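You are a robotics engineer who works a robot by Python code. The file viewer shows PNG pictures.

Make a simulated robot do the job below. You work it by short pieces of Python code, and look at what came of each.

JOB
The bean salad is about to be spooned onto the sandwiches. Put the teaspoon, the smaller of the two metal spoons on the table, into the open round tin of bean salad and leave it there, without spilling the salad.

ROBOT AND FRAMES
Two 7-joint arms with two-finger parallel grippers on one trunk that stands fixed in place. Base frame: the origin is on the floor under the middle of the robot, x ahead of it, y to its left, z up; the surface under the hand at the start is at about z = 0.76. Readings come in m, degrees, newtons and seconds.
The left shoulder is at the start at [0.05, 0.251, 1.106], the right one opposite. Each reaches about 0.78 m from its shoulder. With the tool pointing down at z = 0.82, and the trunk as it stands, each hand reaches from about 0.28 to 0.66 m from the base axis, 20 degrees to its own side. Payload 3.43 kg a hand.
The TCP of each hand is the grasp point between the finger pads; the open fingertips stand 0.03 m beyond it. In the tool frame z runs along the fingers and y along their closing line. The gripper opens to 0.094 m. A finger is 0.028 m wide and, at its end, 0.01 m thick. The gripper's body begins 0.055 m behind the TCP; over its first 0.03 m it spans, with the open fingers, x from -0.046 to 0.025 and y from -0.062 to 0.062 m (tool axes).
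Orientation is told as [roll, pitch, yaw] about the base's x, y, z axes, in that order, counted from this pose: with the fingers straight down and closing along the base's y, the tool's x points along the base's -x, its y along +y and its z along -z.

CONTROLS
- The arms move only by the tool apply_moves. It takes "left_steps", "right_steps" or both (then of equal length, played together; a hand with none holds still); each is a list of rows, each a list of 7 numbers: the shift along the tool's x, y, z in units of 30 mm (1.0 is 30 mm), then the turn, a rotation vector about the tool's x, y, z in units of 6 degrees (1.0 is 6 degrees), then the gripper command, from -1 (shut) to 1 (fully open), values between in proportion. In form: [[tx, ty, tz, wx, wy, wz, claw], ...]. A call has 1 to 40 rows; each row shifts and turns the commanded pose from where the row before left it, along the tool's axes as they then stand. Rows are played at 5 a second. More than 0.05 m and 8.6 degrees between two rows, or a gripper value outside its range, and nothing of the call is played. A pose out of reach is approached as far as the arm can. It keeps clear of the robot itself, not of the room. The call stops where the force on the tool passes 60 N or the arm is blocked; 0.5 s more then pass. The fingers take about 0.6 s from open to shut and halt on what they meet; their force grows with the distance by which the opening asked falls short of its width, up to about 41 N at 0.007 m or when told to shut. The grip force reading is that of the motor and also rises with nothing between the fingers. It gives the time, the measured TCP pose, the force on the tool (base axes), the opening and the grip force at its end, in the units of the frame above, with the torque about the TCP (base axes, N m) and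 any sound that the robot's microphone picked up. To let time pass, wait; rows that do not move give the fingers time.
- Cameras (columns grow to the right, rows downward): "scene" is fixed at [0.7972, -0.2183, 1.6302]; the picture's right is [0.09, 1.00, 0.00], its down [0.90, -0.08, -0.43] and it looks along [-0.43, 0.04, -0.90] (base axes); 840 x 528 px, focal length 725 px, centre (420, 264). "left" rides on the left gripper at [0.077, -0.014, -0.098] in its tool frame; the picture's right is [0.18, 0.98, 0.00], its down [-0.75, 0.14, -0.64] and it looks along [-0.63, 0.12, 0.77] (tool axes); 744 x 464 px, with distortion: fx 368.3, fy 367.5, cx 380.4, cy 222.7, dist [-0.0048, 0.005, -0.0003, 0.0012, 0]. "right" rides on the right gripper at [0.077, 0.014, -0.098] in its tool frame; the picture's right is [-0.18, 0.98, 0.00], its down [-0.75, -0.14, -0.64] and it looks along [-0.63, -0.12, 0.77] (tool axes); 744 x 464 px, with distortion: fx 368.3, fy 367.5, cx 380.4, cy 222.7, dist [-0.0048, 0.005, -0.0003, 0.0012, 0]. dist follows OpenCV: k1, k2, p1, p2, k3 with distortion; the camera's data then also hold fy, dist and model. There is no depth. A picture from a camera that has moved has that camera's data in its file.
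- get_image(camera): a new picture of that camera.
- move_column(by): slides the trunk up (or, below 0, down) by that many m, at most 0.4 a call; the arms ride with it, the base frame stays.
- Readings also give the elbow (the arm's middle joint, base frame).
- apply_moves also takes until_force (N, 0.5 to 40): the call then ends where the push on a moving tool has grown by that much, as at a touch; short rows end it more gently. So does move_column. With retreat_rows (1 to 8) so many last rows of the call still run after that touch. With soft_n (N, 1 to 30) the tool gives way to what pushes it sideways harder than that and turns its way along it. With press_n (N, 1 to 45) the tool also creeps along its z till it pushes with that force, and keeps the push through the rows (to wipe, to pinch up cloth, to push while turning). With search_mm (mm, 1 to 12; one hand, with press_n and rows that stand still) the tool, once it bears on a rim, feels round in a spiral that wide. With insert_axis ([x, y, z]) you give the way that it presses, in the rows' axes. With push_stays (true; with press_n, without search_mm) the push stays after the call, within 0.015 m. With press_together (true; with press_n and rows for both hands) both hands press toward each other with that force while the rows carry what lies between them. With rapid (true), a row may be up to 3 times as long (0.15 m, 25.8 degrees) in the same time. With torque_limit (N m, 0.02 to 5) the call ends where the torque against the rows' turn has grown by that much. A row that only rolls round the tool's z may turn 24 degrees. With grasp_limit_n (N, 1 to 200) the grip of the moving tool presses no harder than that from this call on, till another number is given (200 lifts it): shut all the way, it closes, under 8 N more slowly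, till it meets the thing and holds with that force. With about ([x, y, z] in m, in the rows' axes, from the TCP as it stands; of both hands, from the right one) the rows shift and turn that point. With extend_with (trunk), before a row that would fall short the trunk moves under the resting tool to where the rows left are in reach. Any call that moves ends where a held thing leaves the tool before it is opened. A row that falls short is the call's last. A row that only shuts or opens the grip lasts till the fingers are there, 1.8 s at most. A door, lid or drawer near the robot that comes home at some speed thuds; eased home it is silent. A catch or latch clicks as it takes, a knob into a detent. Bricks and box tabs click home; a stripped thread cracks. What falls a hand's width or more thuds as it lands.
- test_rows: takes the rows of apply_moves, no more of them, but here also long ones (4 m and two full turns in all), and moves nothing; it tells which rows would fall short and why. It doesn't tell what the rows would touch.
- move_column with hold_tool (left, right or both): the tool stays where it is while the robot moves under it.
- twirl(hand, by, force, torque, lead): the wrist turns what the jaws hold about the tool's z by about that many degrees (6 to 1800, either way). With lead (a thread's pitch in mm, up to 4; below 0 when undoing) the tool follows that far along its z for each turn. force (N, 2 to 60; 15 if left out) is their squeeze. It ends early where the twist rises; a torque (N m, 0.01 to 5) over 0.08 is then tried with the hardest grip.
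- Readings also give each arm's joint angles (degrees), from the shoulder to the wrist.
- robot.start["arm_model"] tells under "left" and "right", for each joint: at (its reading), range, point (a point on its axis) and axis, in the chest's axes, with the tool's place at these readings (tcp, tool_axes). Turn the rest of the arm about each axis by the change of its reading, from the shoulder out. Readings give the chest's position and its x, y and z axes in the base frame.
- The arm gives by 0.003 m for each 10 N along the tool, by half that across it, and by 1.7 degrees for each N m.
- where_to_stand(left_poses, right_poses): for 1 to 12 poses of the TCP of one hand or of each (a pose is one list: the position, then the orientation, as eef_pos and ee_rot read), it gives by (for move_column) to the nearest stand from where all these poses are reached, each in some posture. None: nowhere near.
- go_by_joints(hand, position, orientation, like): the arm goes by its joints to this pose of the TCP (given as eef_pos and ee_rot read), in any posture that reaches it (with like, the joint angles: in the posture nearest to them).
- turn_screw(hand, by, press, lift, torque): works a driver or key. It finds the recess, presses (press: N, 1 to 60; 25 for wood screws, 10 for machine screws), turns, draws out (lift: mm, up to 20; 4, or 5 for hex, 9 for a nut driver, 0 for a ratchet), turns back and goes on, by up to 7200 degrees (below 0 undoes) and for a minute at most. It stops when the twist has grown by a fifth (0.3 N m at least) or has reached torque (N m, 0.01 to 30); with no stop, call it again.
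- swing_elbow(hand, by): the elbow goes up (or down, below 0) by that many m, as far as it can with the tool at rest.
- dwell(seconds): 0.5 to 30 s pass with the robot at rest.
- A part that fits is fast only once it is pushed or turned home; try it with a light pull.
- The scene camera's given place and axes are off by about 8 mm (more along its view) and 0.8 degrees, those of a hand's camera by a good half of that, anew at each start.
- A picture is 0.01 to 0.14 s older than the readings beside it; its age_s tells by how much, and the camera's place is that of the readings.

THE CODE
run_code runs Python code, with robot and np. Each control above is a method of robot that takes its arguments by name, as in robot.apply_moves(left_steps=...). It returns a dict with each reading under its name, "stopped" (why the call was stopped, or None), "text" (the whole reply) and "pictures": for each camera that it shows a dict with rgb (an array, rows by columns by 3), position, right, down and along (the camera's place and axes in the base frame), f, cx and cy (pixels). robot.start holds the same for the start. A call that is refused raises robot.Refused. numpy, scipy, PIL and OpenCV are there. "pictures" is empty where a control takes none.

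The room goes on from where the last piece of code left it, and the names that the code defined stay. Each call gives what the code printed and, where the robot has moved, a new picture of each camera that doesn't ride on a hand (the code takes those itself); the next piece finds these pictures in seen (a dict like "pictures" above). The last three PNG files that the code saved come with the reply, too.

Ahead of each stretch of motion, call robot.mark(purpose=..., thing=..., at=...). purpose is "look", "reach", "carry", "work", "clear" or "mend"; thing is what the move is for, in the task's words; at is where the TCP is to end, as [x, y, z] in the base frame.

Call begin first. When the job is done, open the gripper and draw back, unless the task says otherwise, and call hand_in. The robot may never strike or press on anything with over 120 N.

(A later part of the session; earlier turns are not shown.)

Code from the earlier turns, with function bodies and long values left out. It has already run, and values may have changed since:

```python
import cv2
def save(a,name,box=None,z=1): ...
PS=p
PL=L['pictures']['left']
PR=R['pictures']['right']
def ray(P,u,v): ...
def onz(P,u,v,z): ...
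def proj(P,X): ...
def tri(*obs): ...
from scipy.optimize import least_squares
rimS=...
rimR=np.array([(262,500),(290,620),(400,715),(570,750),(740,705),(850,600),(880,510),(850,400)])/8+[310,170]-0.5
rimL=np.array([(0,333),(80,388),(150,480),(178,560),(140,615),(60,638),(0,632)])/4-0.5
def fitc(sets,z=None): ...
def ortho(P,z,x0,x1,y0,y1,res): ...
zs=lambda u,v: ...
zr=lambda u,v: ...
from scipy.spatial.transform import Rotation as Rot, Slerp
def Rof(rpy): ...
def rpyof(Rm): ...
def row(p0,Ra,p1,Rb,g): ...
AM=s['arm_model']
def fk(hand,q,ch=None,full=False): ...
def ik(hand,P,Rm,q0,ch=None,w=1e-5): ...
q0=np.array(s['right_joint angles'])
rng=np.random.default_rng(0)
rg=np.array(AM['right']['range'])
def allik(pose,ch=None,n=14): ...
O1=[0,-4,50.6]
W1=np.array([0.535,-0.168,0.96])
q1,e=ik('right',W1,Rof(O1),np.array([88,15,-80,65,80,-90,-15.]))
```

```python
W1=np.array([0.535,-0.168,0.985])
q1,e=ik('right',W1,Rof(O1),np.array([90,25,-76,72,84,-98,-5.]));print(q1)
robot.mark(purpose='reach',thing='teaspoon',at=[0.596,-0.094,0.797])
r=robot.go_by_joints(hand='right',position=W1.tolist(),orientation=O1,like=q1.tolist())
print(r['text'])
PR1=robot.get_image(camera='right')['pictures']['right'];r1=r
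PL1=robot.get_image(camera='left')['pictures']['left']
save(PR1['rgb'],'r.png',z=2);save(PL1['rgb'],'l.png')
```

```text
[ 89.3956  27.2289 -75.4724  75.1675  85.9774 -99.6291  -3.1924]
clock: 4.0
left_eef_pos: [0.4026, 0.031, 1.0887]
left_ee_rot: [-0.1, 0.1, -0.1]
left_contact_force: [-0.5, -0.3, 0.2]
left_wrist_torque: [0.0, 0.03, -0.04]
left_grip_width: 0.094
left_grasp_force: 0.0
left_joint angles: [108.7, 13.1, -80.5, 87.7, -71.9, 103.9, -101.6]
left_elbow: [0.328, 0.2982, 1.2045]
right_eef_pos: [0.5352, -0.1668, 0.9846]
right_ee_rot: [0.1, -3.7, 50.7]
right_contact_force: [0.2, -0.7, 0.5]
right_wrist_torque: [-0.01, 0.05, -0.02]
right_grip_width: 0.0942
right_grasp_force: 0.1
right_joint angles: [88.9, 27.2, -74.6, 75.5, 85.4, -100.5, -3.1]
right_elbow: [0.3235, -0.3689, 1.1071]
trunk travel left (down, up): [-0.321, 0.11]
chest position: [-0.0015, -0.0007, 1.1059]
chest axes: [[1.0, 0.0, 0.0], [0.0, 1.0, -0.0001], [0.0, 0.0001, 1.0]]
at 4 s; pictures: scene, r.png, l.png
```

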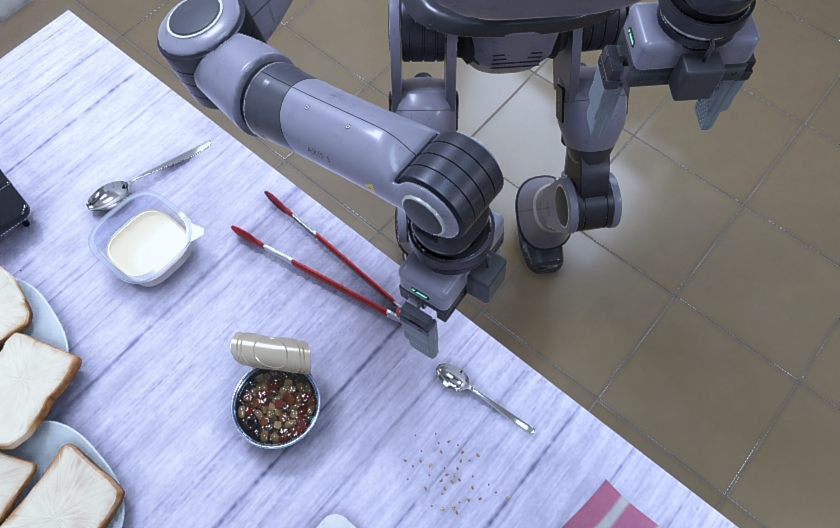

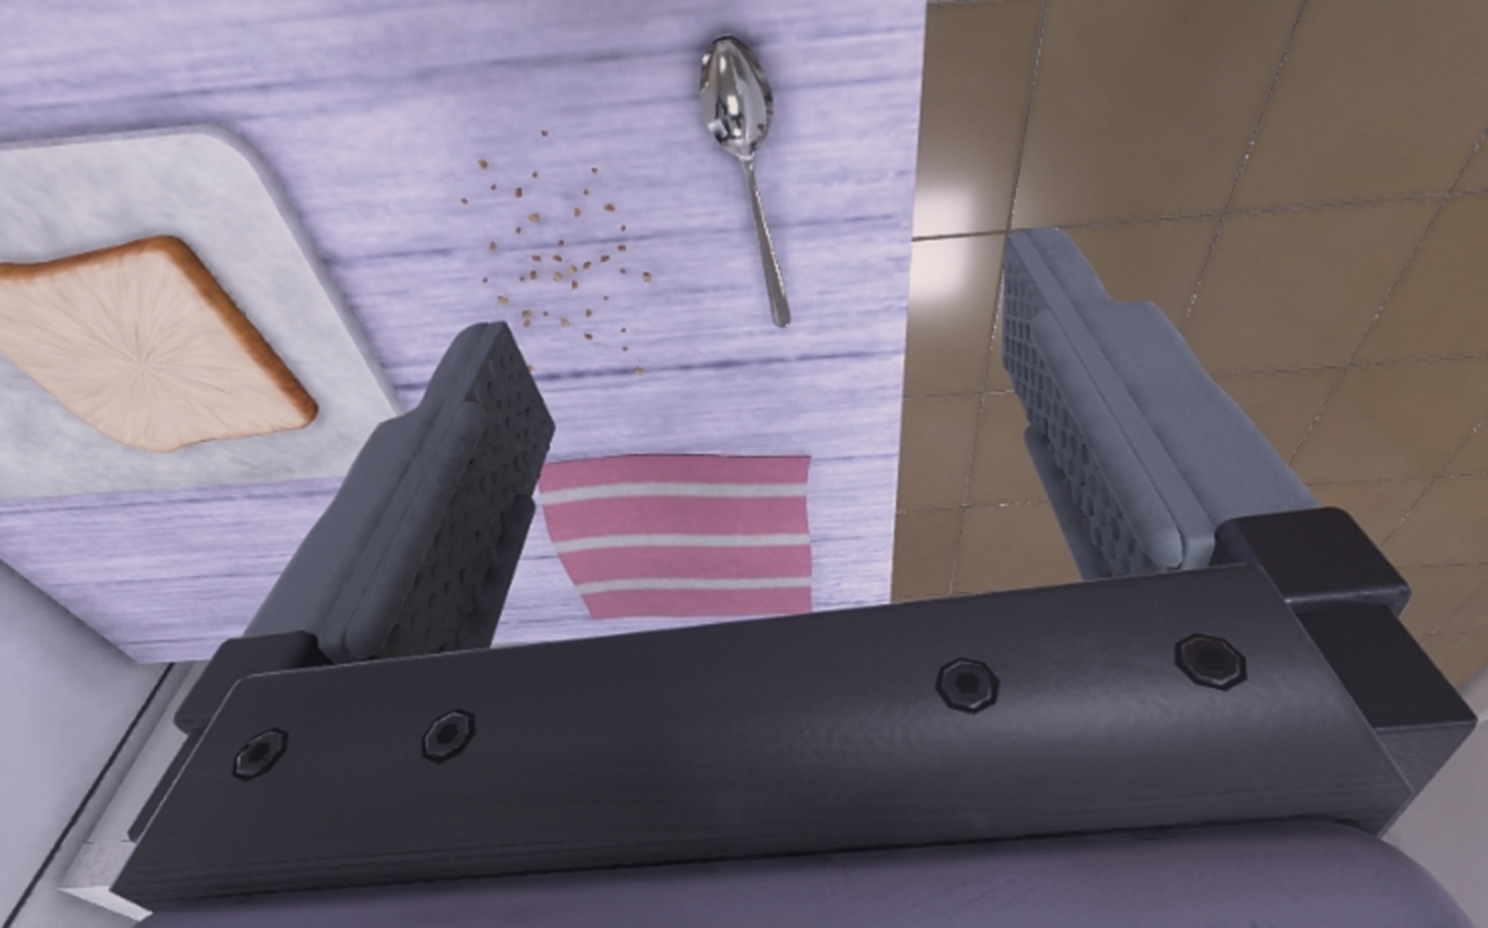

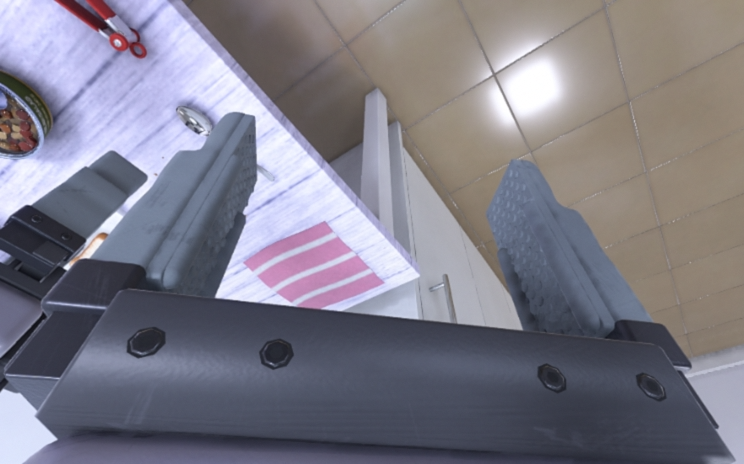

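```python
def totool(r,X): return Rof(r['right_ee_rot']).T@(np.array(X)-r['right_eef_pos'])
def toolray(P,r,u,v):
    o,d=ray(P,u,v);return totool(r,o),Rof(r['right_ee_rot']).T@d
for uv in [(504,322),(555,427),(1006,234),(1003,362)]:
    o,d=toolray(PR1,r1,uv[0]/2-.5,uv[1]/2-.5);print(o+d*(0.03-o[2])/d[2])
def ov(P,z): return ortho(P,z,0.50,0.74,-0.26,-0.04,0.0004)
save(np.hstack([ov(PS,.765),ov(PR,.765),ov(PR1,.765)]),'a.png')
save(PR1['rgb'],'r.png',(320,5,430,175),6)
save(PS['rgb'],'l.png',(425,355,545,445),9)
```

```text
[ 0.0126 -0.0504  0.03  ]
[-0.0145 -0.05    0.03  ]
[0.0131 0.0468 0.03  ]
[-0.0151  0.0469  0.03  ]
at 4 s; pictures: a.png, r.png, l.png
```

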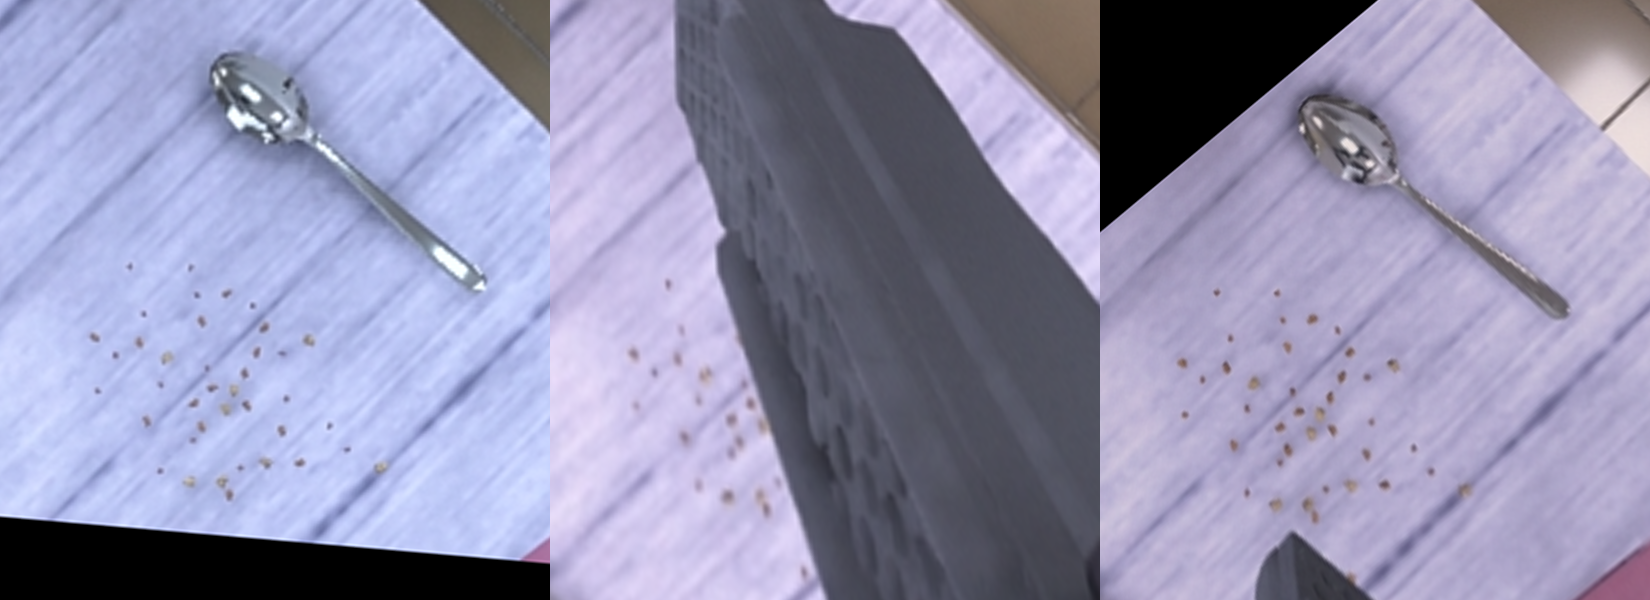

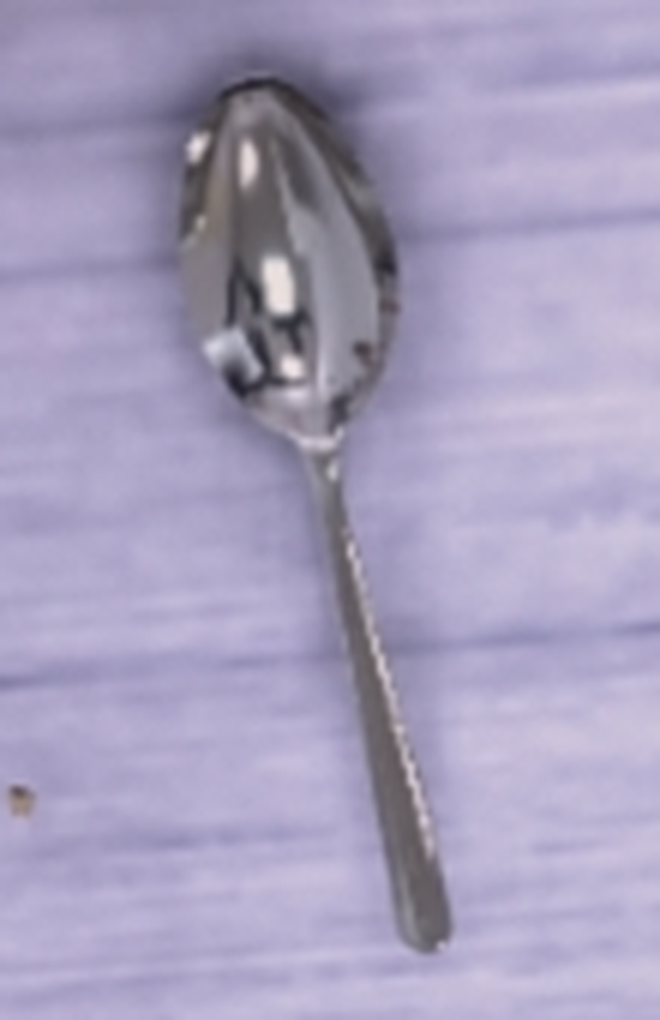

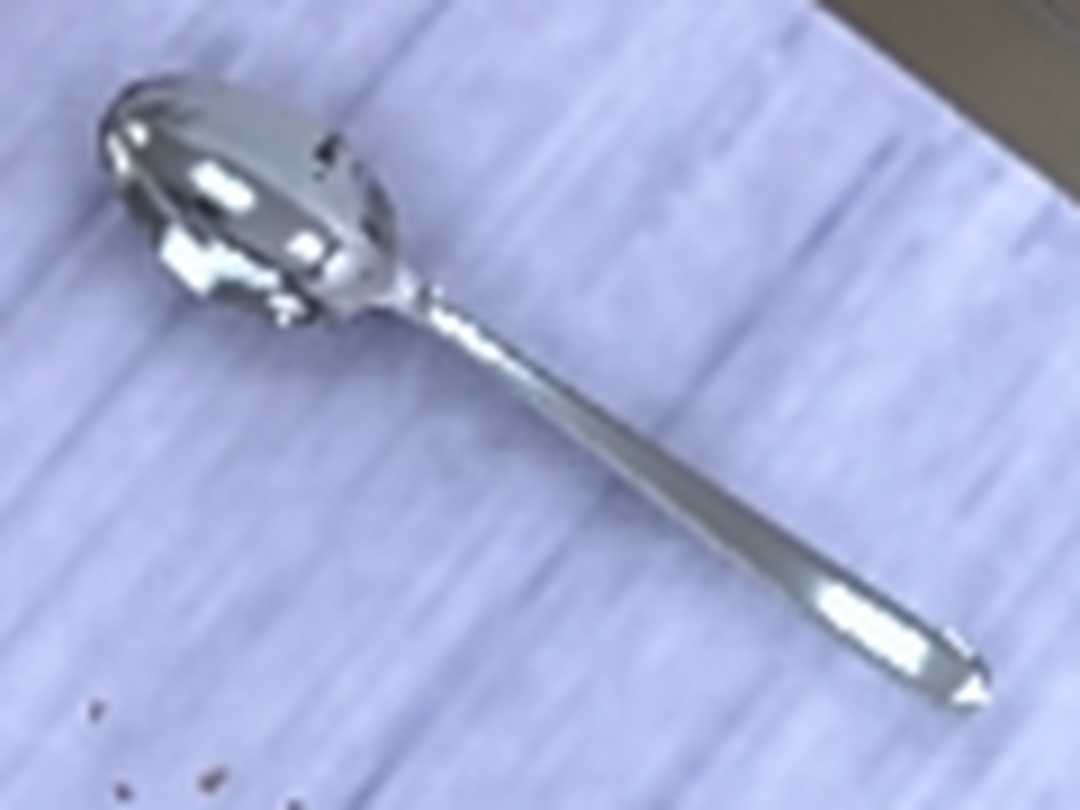

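```python
def path_rows(p0,Ra,way):
    # way: list of (p,R,g) per row
    rows=[]
    for p1,Rb,g in way:
        rows.append([float(x) for x in row(p0,Ra,p1,Rb,g)]);p0,Ra=np.array(p1),Rb
    return rows
def ease(n):
    t=np.arange(1,n+1)/n;return 0.5*t+0.5*(3*t*t-2*t**3)
def lin(p0,Ra,p1,Rb,g0,g1,n,e=True):
    sl=Slerp([0,1],Rot.from_matrix([Ra,Rb]));ts=np.clip(ease(n),0,1) if e else np.arange(1,n+1)/n
    return [(p0+(np.array(p1)-p0)*t,sl(t).as_matrix(),g0+(g1-g0)*t) for t in ts]
def cur(r): return np.array(r['right_eef_pos']),Rof(r['right_ee_rot'])
G=lambda w:2*w/0.094-1
def show(r): print('\n'.join(l for l in r['text'].split('\n') if not l.startswith(('left','chest axes','trunk'))),r['stopped'])
p0,Ra=cur(r)
rows=path_rows(p0,Ra,lin(p0,Ra,[0.568,-0.134,0.865],Rof([0,-3,50.6]),1,G(0.036),7))
t=robot.test_rows(right_steps=rows)['text'];print(t)
if 'short' not in t:
    robot.mark(purpose='reach',thing='teaspoon',at=[0.60,-0.095,0.797])
    r=robot.apply_moves(right_steps=rows);show(r)
    PR2=robot.get_image(camera='right')['pictures']['right'];r2=r
    save(PR2['rgb'],'r.png',z=2);save(np.hstack([ov(PR1,.765),ov(PR2,.765)]),'a.png')
```

```text
every row is in reach
clock: 5.9
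right_eef_pos: [0.5687, -0.1353, 0.8655]
right_ee_rot: [-0.2, -3.5, 50.5]
right_contact_force: [1.2, -0.2, 0.4]
right_wrist_torque: [-0.04, -0.01, -0.01]
right_grip_width: 0.0359
right_grasp_force: 0.1
right_joint angles: [78.5, 17.5, -78.5, 60.8, 77.0, -88.1, -8.4]
right_elbow: [0.3354, -0.3223, 1.052]
right joints allow a turn about the tool's z of: [180.0, -160.0]
chest position: [-0.0015, -0.0009, 1.1059] None
at 6 s; pictures: scene, r.png, a.png
```

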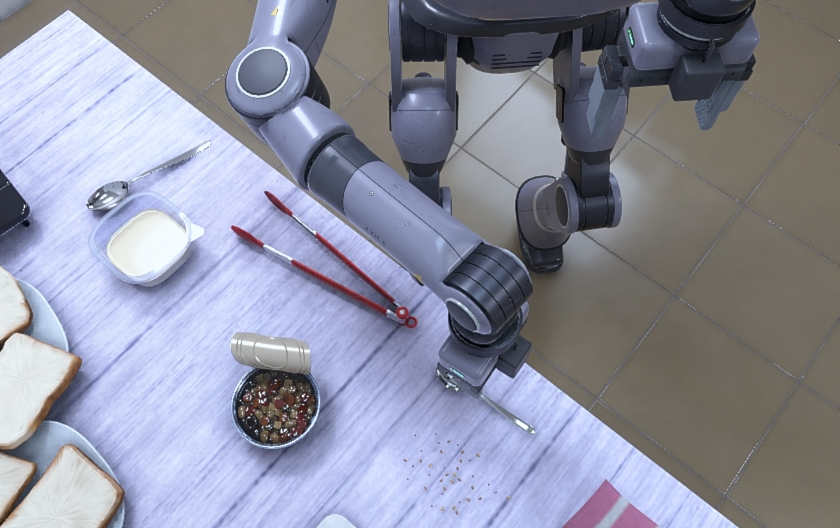

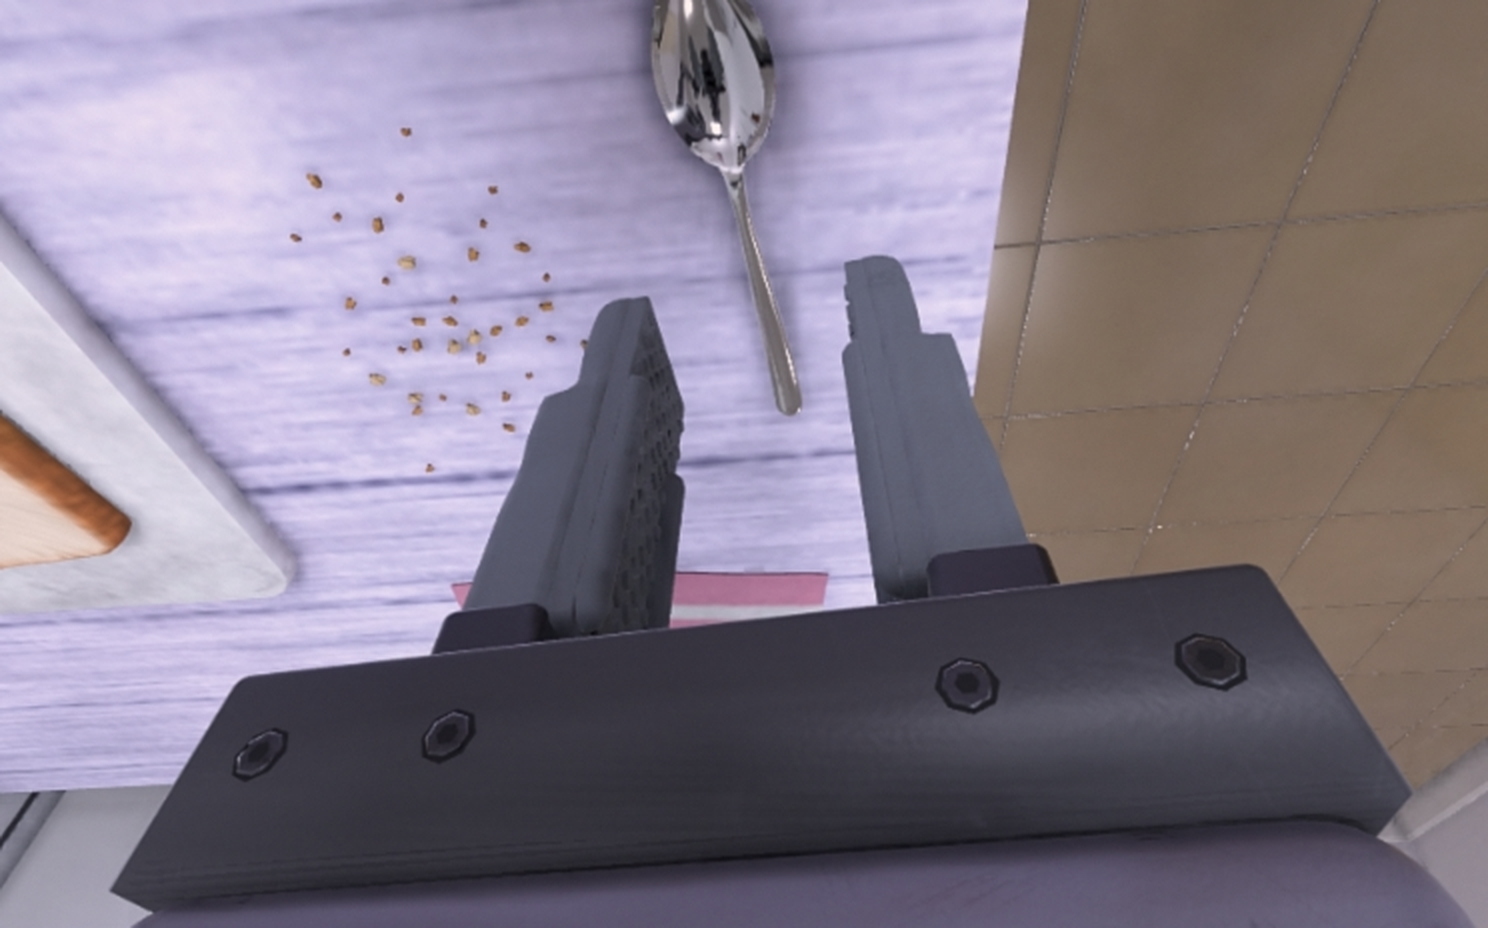

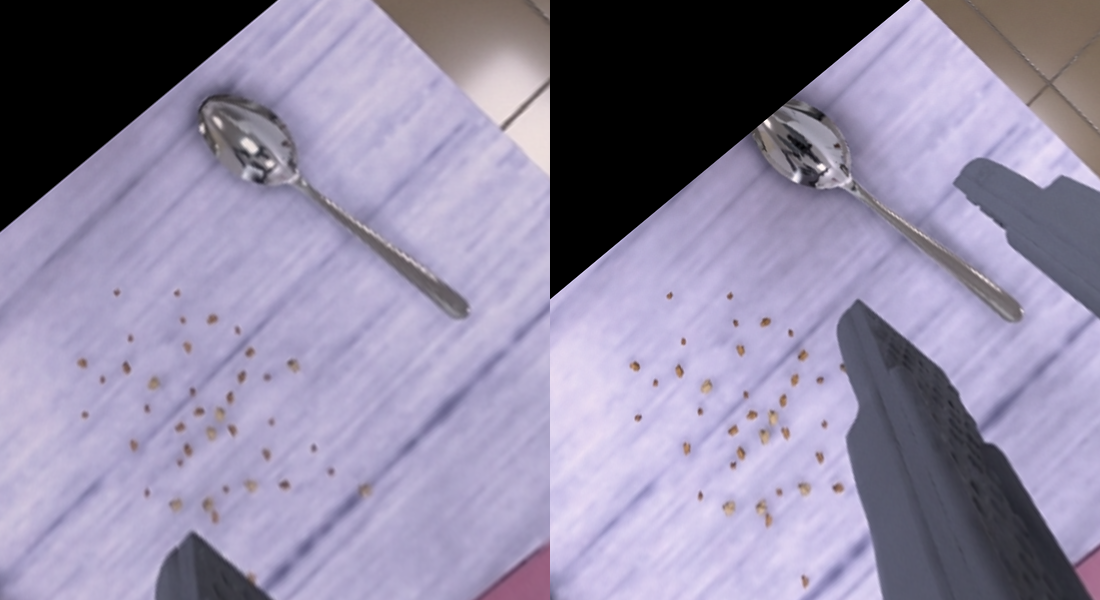

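```python
def o2p(P,c,rw): return tuple(proj(P,[0.5+rw*0.0004,-0.26+c*0.0004,0.765]))
cr=[((130,266),(668,284),(117,292),(670,295)),((95,337),(633,354),(82,363),(635,366)),((167,358),(705,375),(154,383),(707,386)),((146,421),(685,438),(134,445),(687,448)),((189,482),(728,497),(176,505),(729,508)),((229,495),(766,510),(214,518),(768,521)),((191,268),None,(177,293),(730,296)),((264,328),None,(250,352),(803,356)),((300,463),None,(285,485),(839,488)),((97,391),(636,406),(85,415),(638,418))]
CAM={'S':PS,'R0':PR,'R1':PR1,'R2':PR2,'L':PL}
obs={}
for i,(a,b,c,d) in enumerate(cr):
    o=[('S',)+o2p(PS,*a),('R1',)+o2p(PR1,*c),('R2',)+o2p(PR2,d[0]-550,d[1])]
    if b:o.append(('R0',)+o2p(PR,b[0]-550,b[1]))
    obs['c%d'%i]=o
obs['c0'].append(('L',651/4-.5,631/4-.5));obs['c1'].append(('L',623/4-.5,698/4-.5))
for n,a,b in [('cube',(500,838),(598,610)),('olive',(280,818),(415,612)),('bean',(213,732),(338,548)),('bean2',(603,828),(682,587)),('orange',(398,805),(508,587)),('b3',(395,930),(525,655))]:
    obs[n]=[('S',)+zs(*a)[1:],('R0',)+zr(*b)[1:]]
obs['tongtip']=[('S',232,227),('R0',268,40)]
obs['ring']=[('S',200+845/4-.5,300+88/4-.5),('L',553/4-.5,201/4-.5)]
obs['tip']=[('S',425+110/9-.5,355+105/9-.5),('R1',320+250/6-.5,5+73/6-.5),('L',706/4-.5,432/4-.5)]
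obs['neck']=[('S',425+400/9-.5,355+292/9-.5),('R1',320+320/6-.5,5+444/6-.5),('R2',732/2-.5,171/2-.5)]
obs['end']=[('S',425+985/9-.5,355+703/9-.5),('R1',320+431/6-.5,5+954/6-.5),('R2',791/2-.5,415/2-.5),('L',1095/4-.5,720/4-.5)]
obs['cloth']=[('S',607,479.5),('R1',810/2-.5,457/2-.5),('R2',828/2-.5,574/2-.5),('L',324.5,221)]
def adj(P,x):
    Q=dict(P);B=np.array([P['right'],P['down'],P['along']]).T
    B2=B@Rot.from_rotvec(x[3:]).as_matrix();Q['position']=P['position']+B@x[:3]
    Q['right'],Q['down'],Q['along']=B2.T;return Q
fing=[('R1',r1,(504,322),(1,-1)),('R1',r1,(555,427),(-1,-1)),('R1',r1,(1006,234),(1,1)),('R1',r1,(1003,362),(-1,1)),('R2',r2,(648,296),(1,-1)),('R2',r2,(845,262),(1,1))]
def BA():
    names=list(obs);X0=np.array([tri(*[(CAM[c],u,v) for c,u,v in obs[n]])[0] for n in names])
    def cams(x): return {k:adj(P,x[{'S':0,'R':6,'L':12}[k[0]]:][:6]) for k,P in CAM.items()}
    def f(x):
        C=cams(x);X=x[22:].reshape(-1,3);res=[x[:3]/[.005,.005,.008],x[3:6]/np.radians(.5),x[6:9]/.003,x[9:12]/np.radians(.3),x[12:15]/.003,x[15:18]/np.radians(.3),x[19:22]/[.001,.0015,.0007]]
        for n,Xi in zip(names,X):
            for c,u,v in obs[n]: res.append((proj(C[c],Xi)-[u,v])/0.6)
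            if n[0]=='c' and n[1].isdigit(): res.append([(Xi[2]-x[18]-0.001)/0.0005])
        for c,rr,uv,sg in fing:
            pp,Rm=cur(rr);W=pp+Rm@[sg[0]*(0.0135+x[19]),sg[1]*(rr['right_grip_width']/2+x[20]),0.03+x[21]]
            res.append((proj(C[c],W)-(np.array(uv)/2-.5))/1.0)
        return np.concatenate(res)
    R_=least_squares(f,np.r_[np.zeros(18),0.765,0,0,0,X0.ravel()],x_scale=0.001)
    x=R_.x;print('rms',np.sqrt(np.mean(R_.fun**2)),x[:22]);return cams(x),dict(zip(names,x[22:].reshape(-1,3))),x
C,XP,xc=BA()
for n in XP:print(n,XP[n])
print(fitc([(C['S'],rimS),(C['R0'],rimR),(C['L'],rimL)]))
```

```text
rms 0.5066066972906725 [ 0.0018  0.0053  0.0006 -0.0086 -0.0054 -0.0031  0.0014 -0.0029  0.0006
 -0.0106 -0.0001 -0.0034  0.0021 -0.0005  0.0018 -0.0015  0.0066  0.0023
  0.7617 -0.0001  0.0008 -0.0002]
c0 [ 0.6183 -0.2111  0.7627]
c1 [ 0.6469 -0.2251  0.7627]
c2 [ 0.6551 -0.1961  0.7627]
c3 [ 0.6803 -0.2041  0.7627]
c4 [ 0.7046 -0.1871  0.7628]
c5 [ 0.7098 -0.1714  0.7628]
c6 [ 0.6188 -0.1869  0.7625]
c7 [ 0.6429 -0.1575  0.7626]
c8 [ 0.6967 -0.1428  0.7626]
c9 [ 0.6682 -0.2239  0.7626]
cube [ 0.6002 -0.3692  0.7933]
olive [ 0.5948 -0.4005  0.7937]
bean [ 0.5807 -0.411   0.7906]
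bean2 [ 0.5994 -0.3546  0.7912]
orange [ 0.5938 -0.384   0.7916]
b3 [ 0.6115 -0.3845  0.7904]
tongtip [ 0.328  -0.433   0.7772]
ring [ 0.4803 -0.2056  0.7754]
tip [ 0.5393 -0.1787  0.7715]
neck [ 0.5689 -0.1428  0.7729]
end [ 0.6276 -0.0701  0.7629]
cloth [0.6881 0.0054 0.7621]
(array([ 0.5764, -0.37  ,  0.0519,  0.798 ]), np.float64(0.0026148360185528977))
at 6 s; pictures: none, as the robot has not moved
```

```python
tip=XP['tip'];end=XP['end'];hd=(end-tip)*[1,1,0];hd/=np.linalg.norm(hd);az=np.degrees(np.arctan2(hd[1],hd[0]));print(az)
ZT=0.7617
Rg=Rof([0,-4,az]);ft=tip+hd*0.104;ft[2]=ZT+0.0016
Pg=ft-Rg[:,2]*0.03;print(Pg)
def bez(pts,t):
    pts=[np.array(a,float) for a in pts]
    while len(pts)>1: pts=[a+(b-a)*t for a,b in zip(pts,pts[1:])]
    return pts[0]
def curve(pts,Ra,Rb,g0,g1,n):
    sl=Slerp([0,1],Rot.from_matrix([Ra,Rb]))
    return [(bez(pts,t),sl(t).as_matrix(),g0+(g1-g0)*t) for t in np.clip(ease(n),0,1)]
p0,Ra=cur(r);Pa=Pg+[0,0,0.008]
way=curve([p0,Pg+[0,0,0.04],Pa],Ra,Rg,G(.036),G(.027),6)
t=robot.test_rows(right_steps=path_rows(p0,Ra,way+[(Pg,Rg,G(.027))]))['text'];print(t)
if 'short' not in t:
    robot.mark(purpose='reach',thing='teaspoon',at=Pg.tolist())
    r=robot.apply_moves(right_steps=path_rows(p0,Ra,way));show(r)
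    PR3=robot.get_image(camera='right')['pictures']['right'];r3=r
    save(PR3['rgb'],'r.png',z=2);save(robot.get_image(camera='left')['pictures']['left']['rgb'],'l.png',(130,70,370,290),4)
```

```text
50.88000123080072
[ 0.6036 -0.0996  0.7932]
every row is in reach
clock: 7.6
right_eef_pos: [0.6022, -0.1, 0.8017]
right_ee_rot: [0.2, -3.9, 51.0]
right_contact_force: [-0.5, 0.3, 0.0]
right_wrist_torque: [0.01, 0.01, 0.03]
right_grip_width: 0.0265
right_grasp_force: 0.1
right_joint angles: [75.1, 1.1, -78.8, 31.7, 74.6, -79.4, -21.0]
right_elbow: [0.3386, -0.2334, 1.0345]
right joints allow a turn about the tool's z of: [190.0, -150.0]
chest position: [-0.0015, -0.0008, 1.1059] None
at 8 s; pictures: scene, r.png, l.png
```

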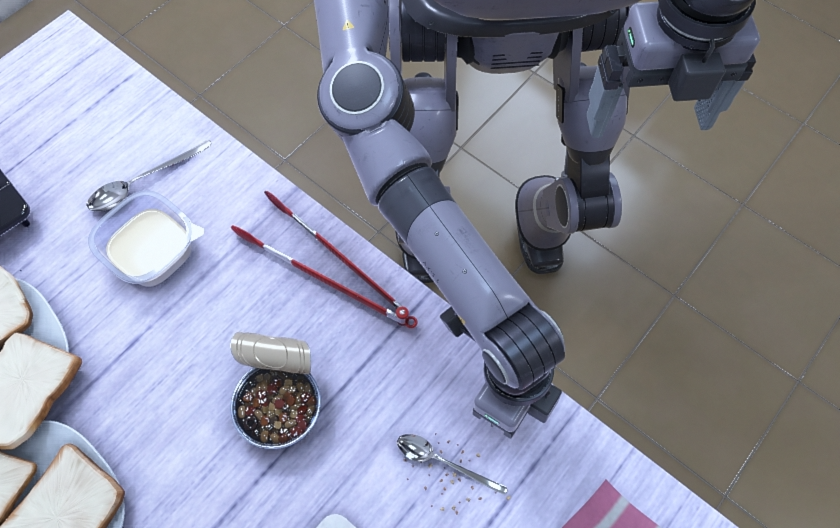

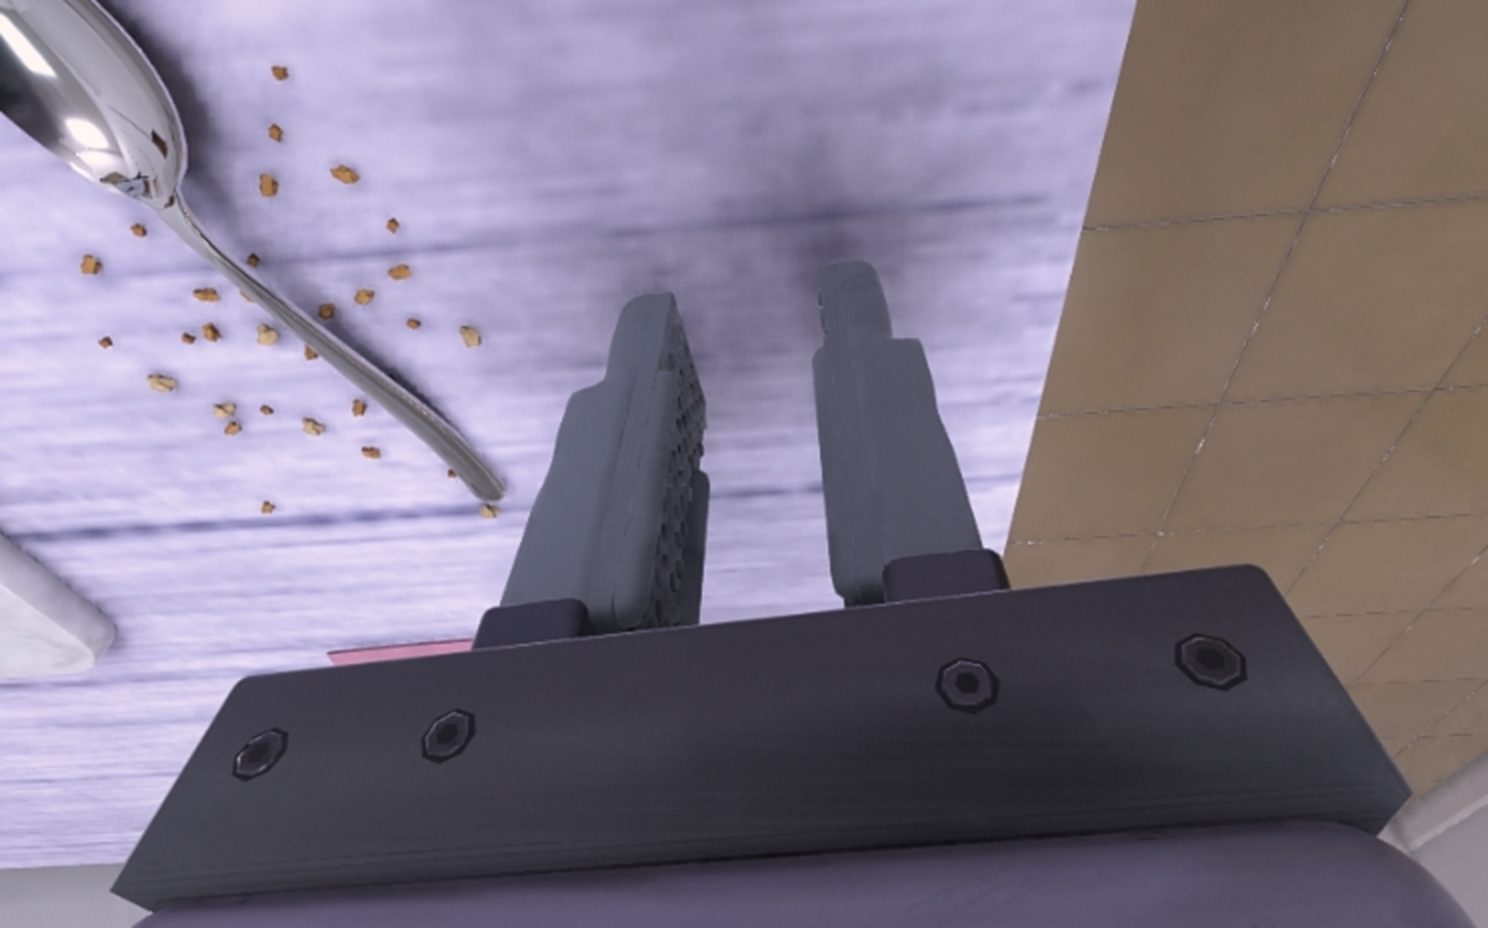

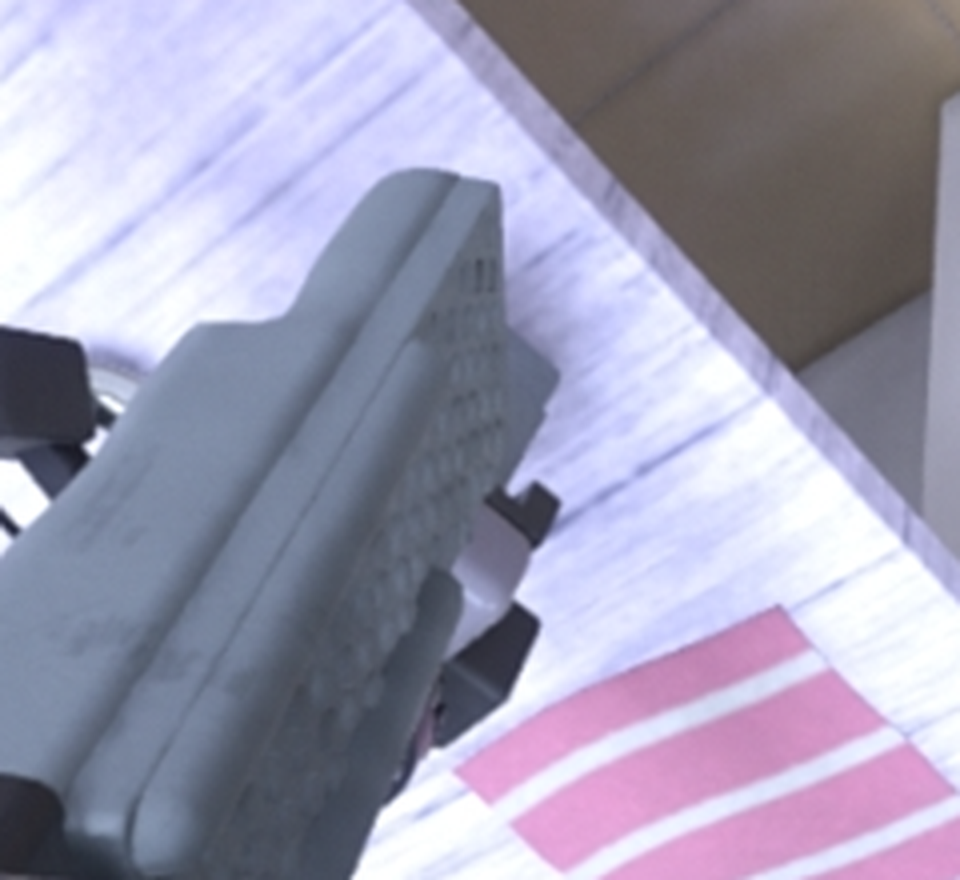

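```python
PS3=robot.get_image(camera='scene')['pictures']['scene']
PR3b=robot.get_image(camera='right')['pictures']['right']
print(np.abs(PR3b['rgb'].astype(int)-PR3['rgb']).mean())
save(PS3['rgb'],'a.png',(390,420,520,510),9)
save(PR3b['rgb'],'r.png',(0,0,280,270),4)
d=np.abs(cv2.GaussianBlur(PS3['rgb'],(3,3),0).astype(int)-cv2.GaussianBlur(PS['rgb'],(3,3),0)).max(-1)
save(np.clip(d*3,0,255).astype(np.uint8),'l.png')
```

```text
16.605927882832777
at 8 s; pictures: a.png, r.png, l.png
```

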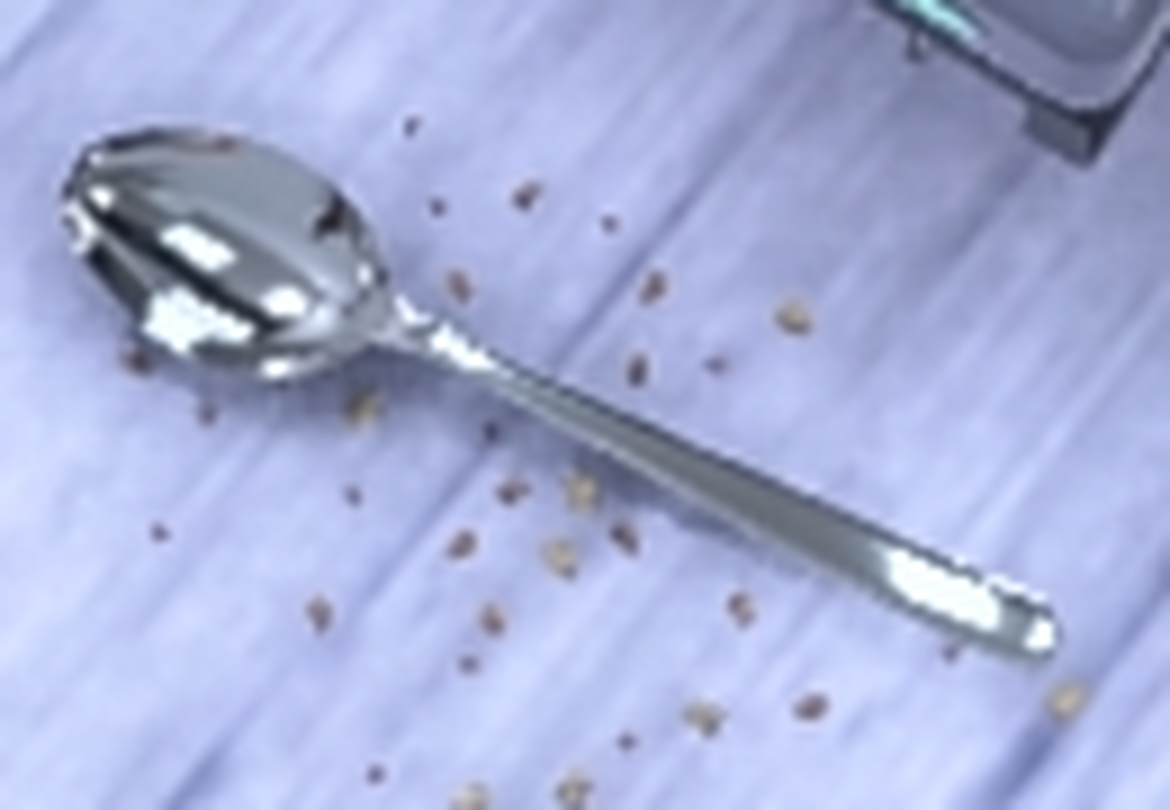

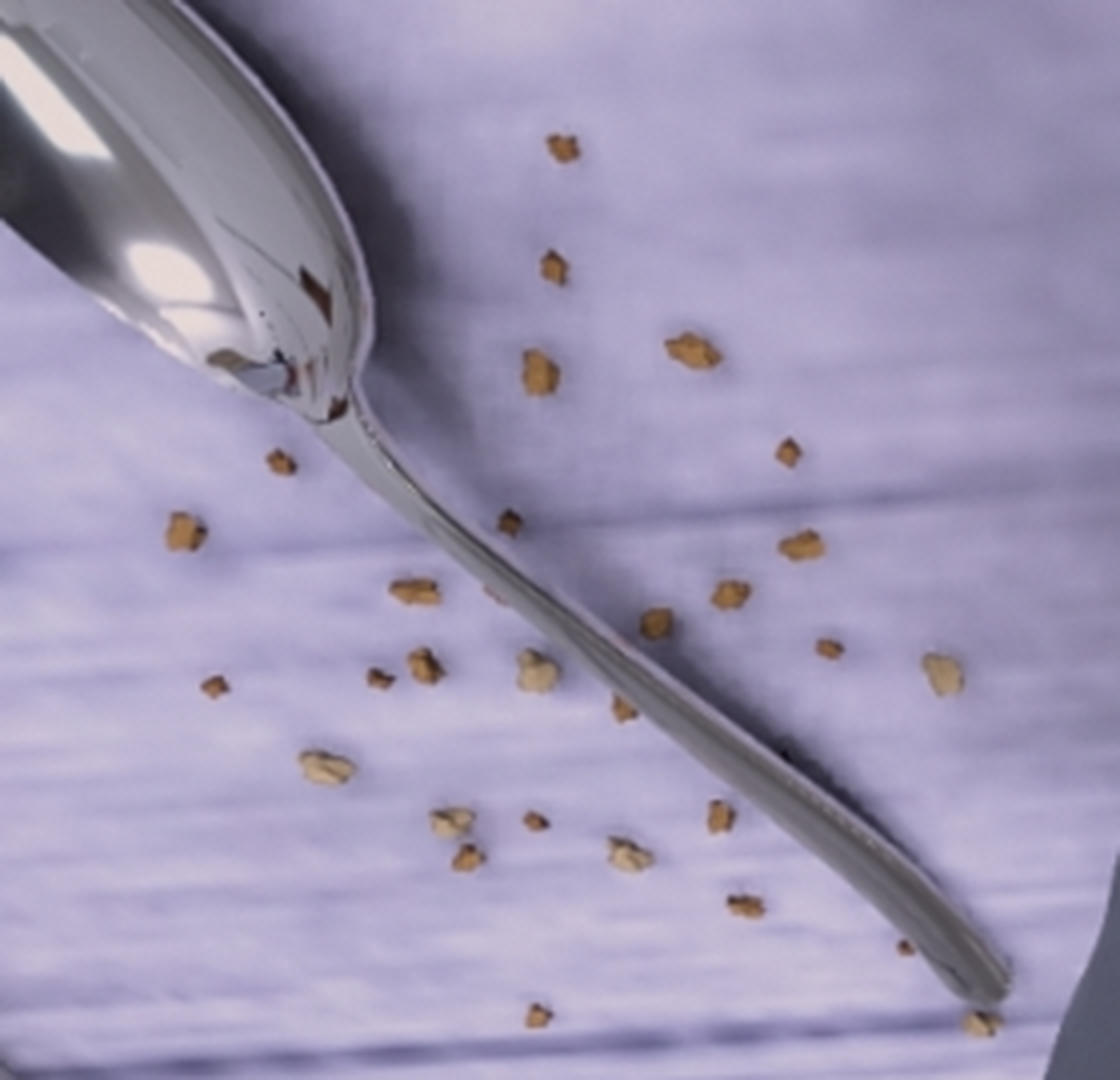

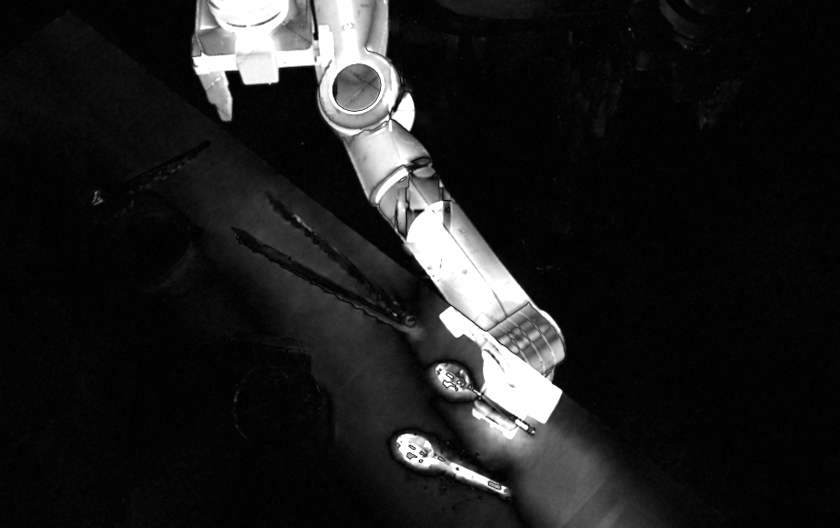

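```python
CAM['R3']=PR3b
z4=lambda u,v:('R3',u/4-.5,v/4-.5); z9=lambda u,v:('S',390+u/9-.5,420+v/9-.5)
obs['c6'].append(z4(563,148));obs['c3'].append(z4(185,531));obs['c4'].append(z4(327,767));obs['c5'].append(z4(468,858));obs['c7'].append(z4(802,546));obs['c8'].append(z4(746,906))
obs['neck2']=[z9(392,318),z4(337,415)];obs['end2']=[z9(1057,647),z4(996,1004)]
C,XP,xc=BA()
print(XP['neck2'],XP['end2'],XP['tip'],XP['neck'],XP['end'])
tip2=onz(C['S'],*z9(68,178)[1:],0.772);end2=XP['end2'];print(tip2)
hd=(end2-tip2)*[1,1,0];Ls=np.linalg.norm(hd);hd/=Ls;az=np.degrees(np.arctan2(hd[1],hd[0]));print(az,Ls)
nn=np.array([-hd[1],hd[0],0]);print((XP['neck2']-tip2)@nn)
prof=[]
for uv in [(337,415),(385,475),(450,540),(520,600),(600,665),(690,730),(780,795),(860,855),(920,912),(965,970),(996,1004)]:
    o,d=ray(C['R3'],*z4(*uv)[1:]);X=o+d*((XP['neck2']-o)@nn)/(d@nn);prof.append(((X-tip2)@hd,X[2]-xc[18]))
print(np.array(prof))
print(fitc([(C['S'],rimS),(C['R0'],rimR),(C['L'],rimL)]))
sh=np.array([0.0485,-0.252,1.106])
for ss in (0.08,0.09,0.1):
  for ro,pi in ((0,-10),(0,-15),(0,-20),(-5,-8),(5,-8),(8,-6),(10,-6),(10,-10),(13,-5)):
    Rm=Rot.from_euler('z',az,degrees=True).as_matrix()@Rof([ro,pi,0]);ft=tip2+hd*ss;ft[2]=0.765;w=ft-Rm[:,2]*0.22
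    print(ss,ro,pi,round(np.linalg.norm(w-sh),3),round(np.linalg.norm((w-sh)[:2]),3))
```

```text
rms 0.9472695203146837 [ 0.0013  0.0061  0.0069 -0.0063 -0.0049  0.0025  0.0014 -0.0016  0.0006
 -0.0017 -0.0011  0.0041  0.0004 -0.0015  0.0033 -0.001   0.0051  0.0046
  0.7622 -0.0001  0.0009 -0.0002]
[ 0.643  -0.1933  0.7749] [ 0.6891 -0.1143  0.7637] [ 0.5372 -0.1793  0.7724] [ 0.5672 -0.1436  0.775 ] [ 0.6257 -0.0719  0.7641]
[ 0.6211 -0.2334  0.772 ]
60.27917086632284 0.1371468076098825
0.0008841784882917582
[[0.0457 0.0127]
 [0.051  0.0137]
 [0.0577 0.0136]
 [0.0649 0.0127]
 [0.0737 0.0111]
 [0.0843 0.0084]
 [0.0964 0.0053]
 [0.1086 0.0024]
 [0.1196 0.0015]
 [0.1293 0.0026]
 [0.136  0.0027]]
(array([ 0.5733, -0.3698,  0.0515,  0.7981]), np.float64(0.003734459609524024))
0.08 0 -10 0.609 0.596
0.08 0 -15 0.599 0.585
0.08 0 -20 0.591 0.575
0.08 -5 -8 0.598 0.585
0.08 5 -8 0.628 0.616
0.08 8 -6 0.642 0.63
0.08 10 -6 0.648 0.636
0.08 10 -10 0.641 0.628
0.08 13 -5 0.66 0.648
0.09 0 -10 0.614 0.602
0.09 0 -15 0.605 0.591
0.09 0 -20 0.596 0.581
0.09 -5 -8 0.604 0.591
0.09 5 -8 0.634 0.622
0.09 8 -6 0.648 0.636
0.09 10 -6 0.654 0.642
0.09 10 -10 0.646 0.633
0.09 13 -5 0.666 0.653
0.1 0 -10 0.62 0.608
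0.1 0 -15 0.61 0.597
0.1 0 -20 0.601 0.586
0.1 -5 -8 0.61 0.597
0.1 5 -8 0.64 0.628
0.1 8 -6 0.653 0.641
0.1 10 -6 0.66 0.648
0.1 10 -10 0.652 0.639
0.1 13 -5 0.671 0.659
at 8 s; pictures: none, as the robot has not moved
```

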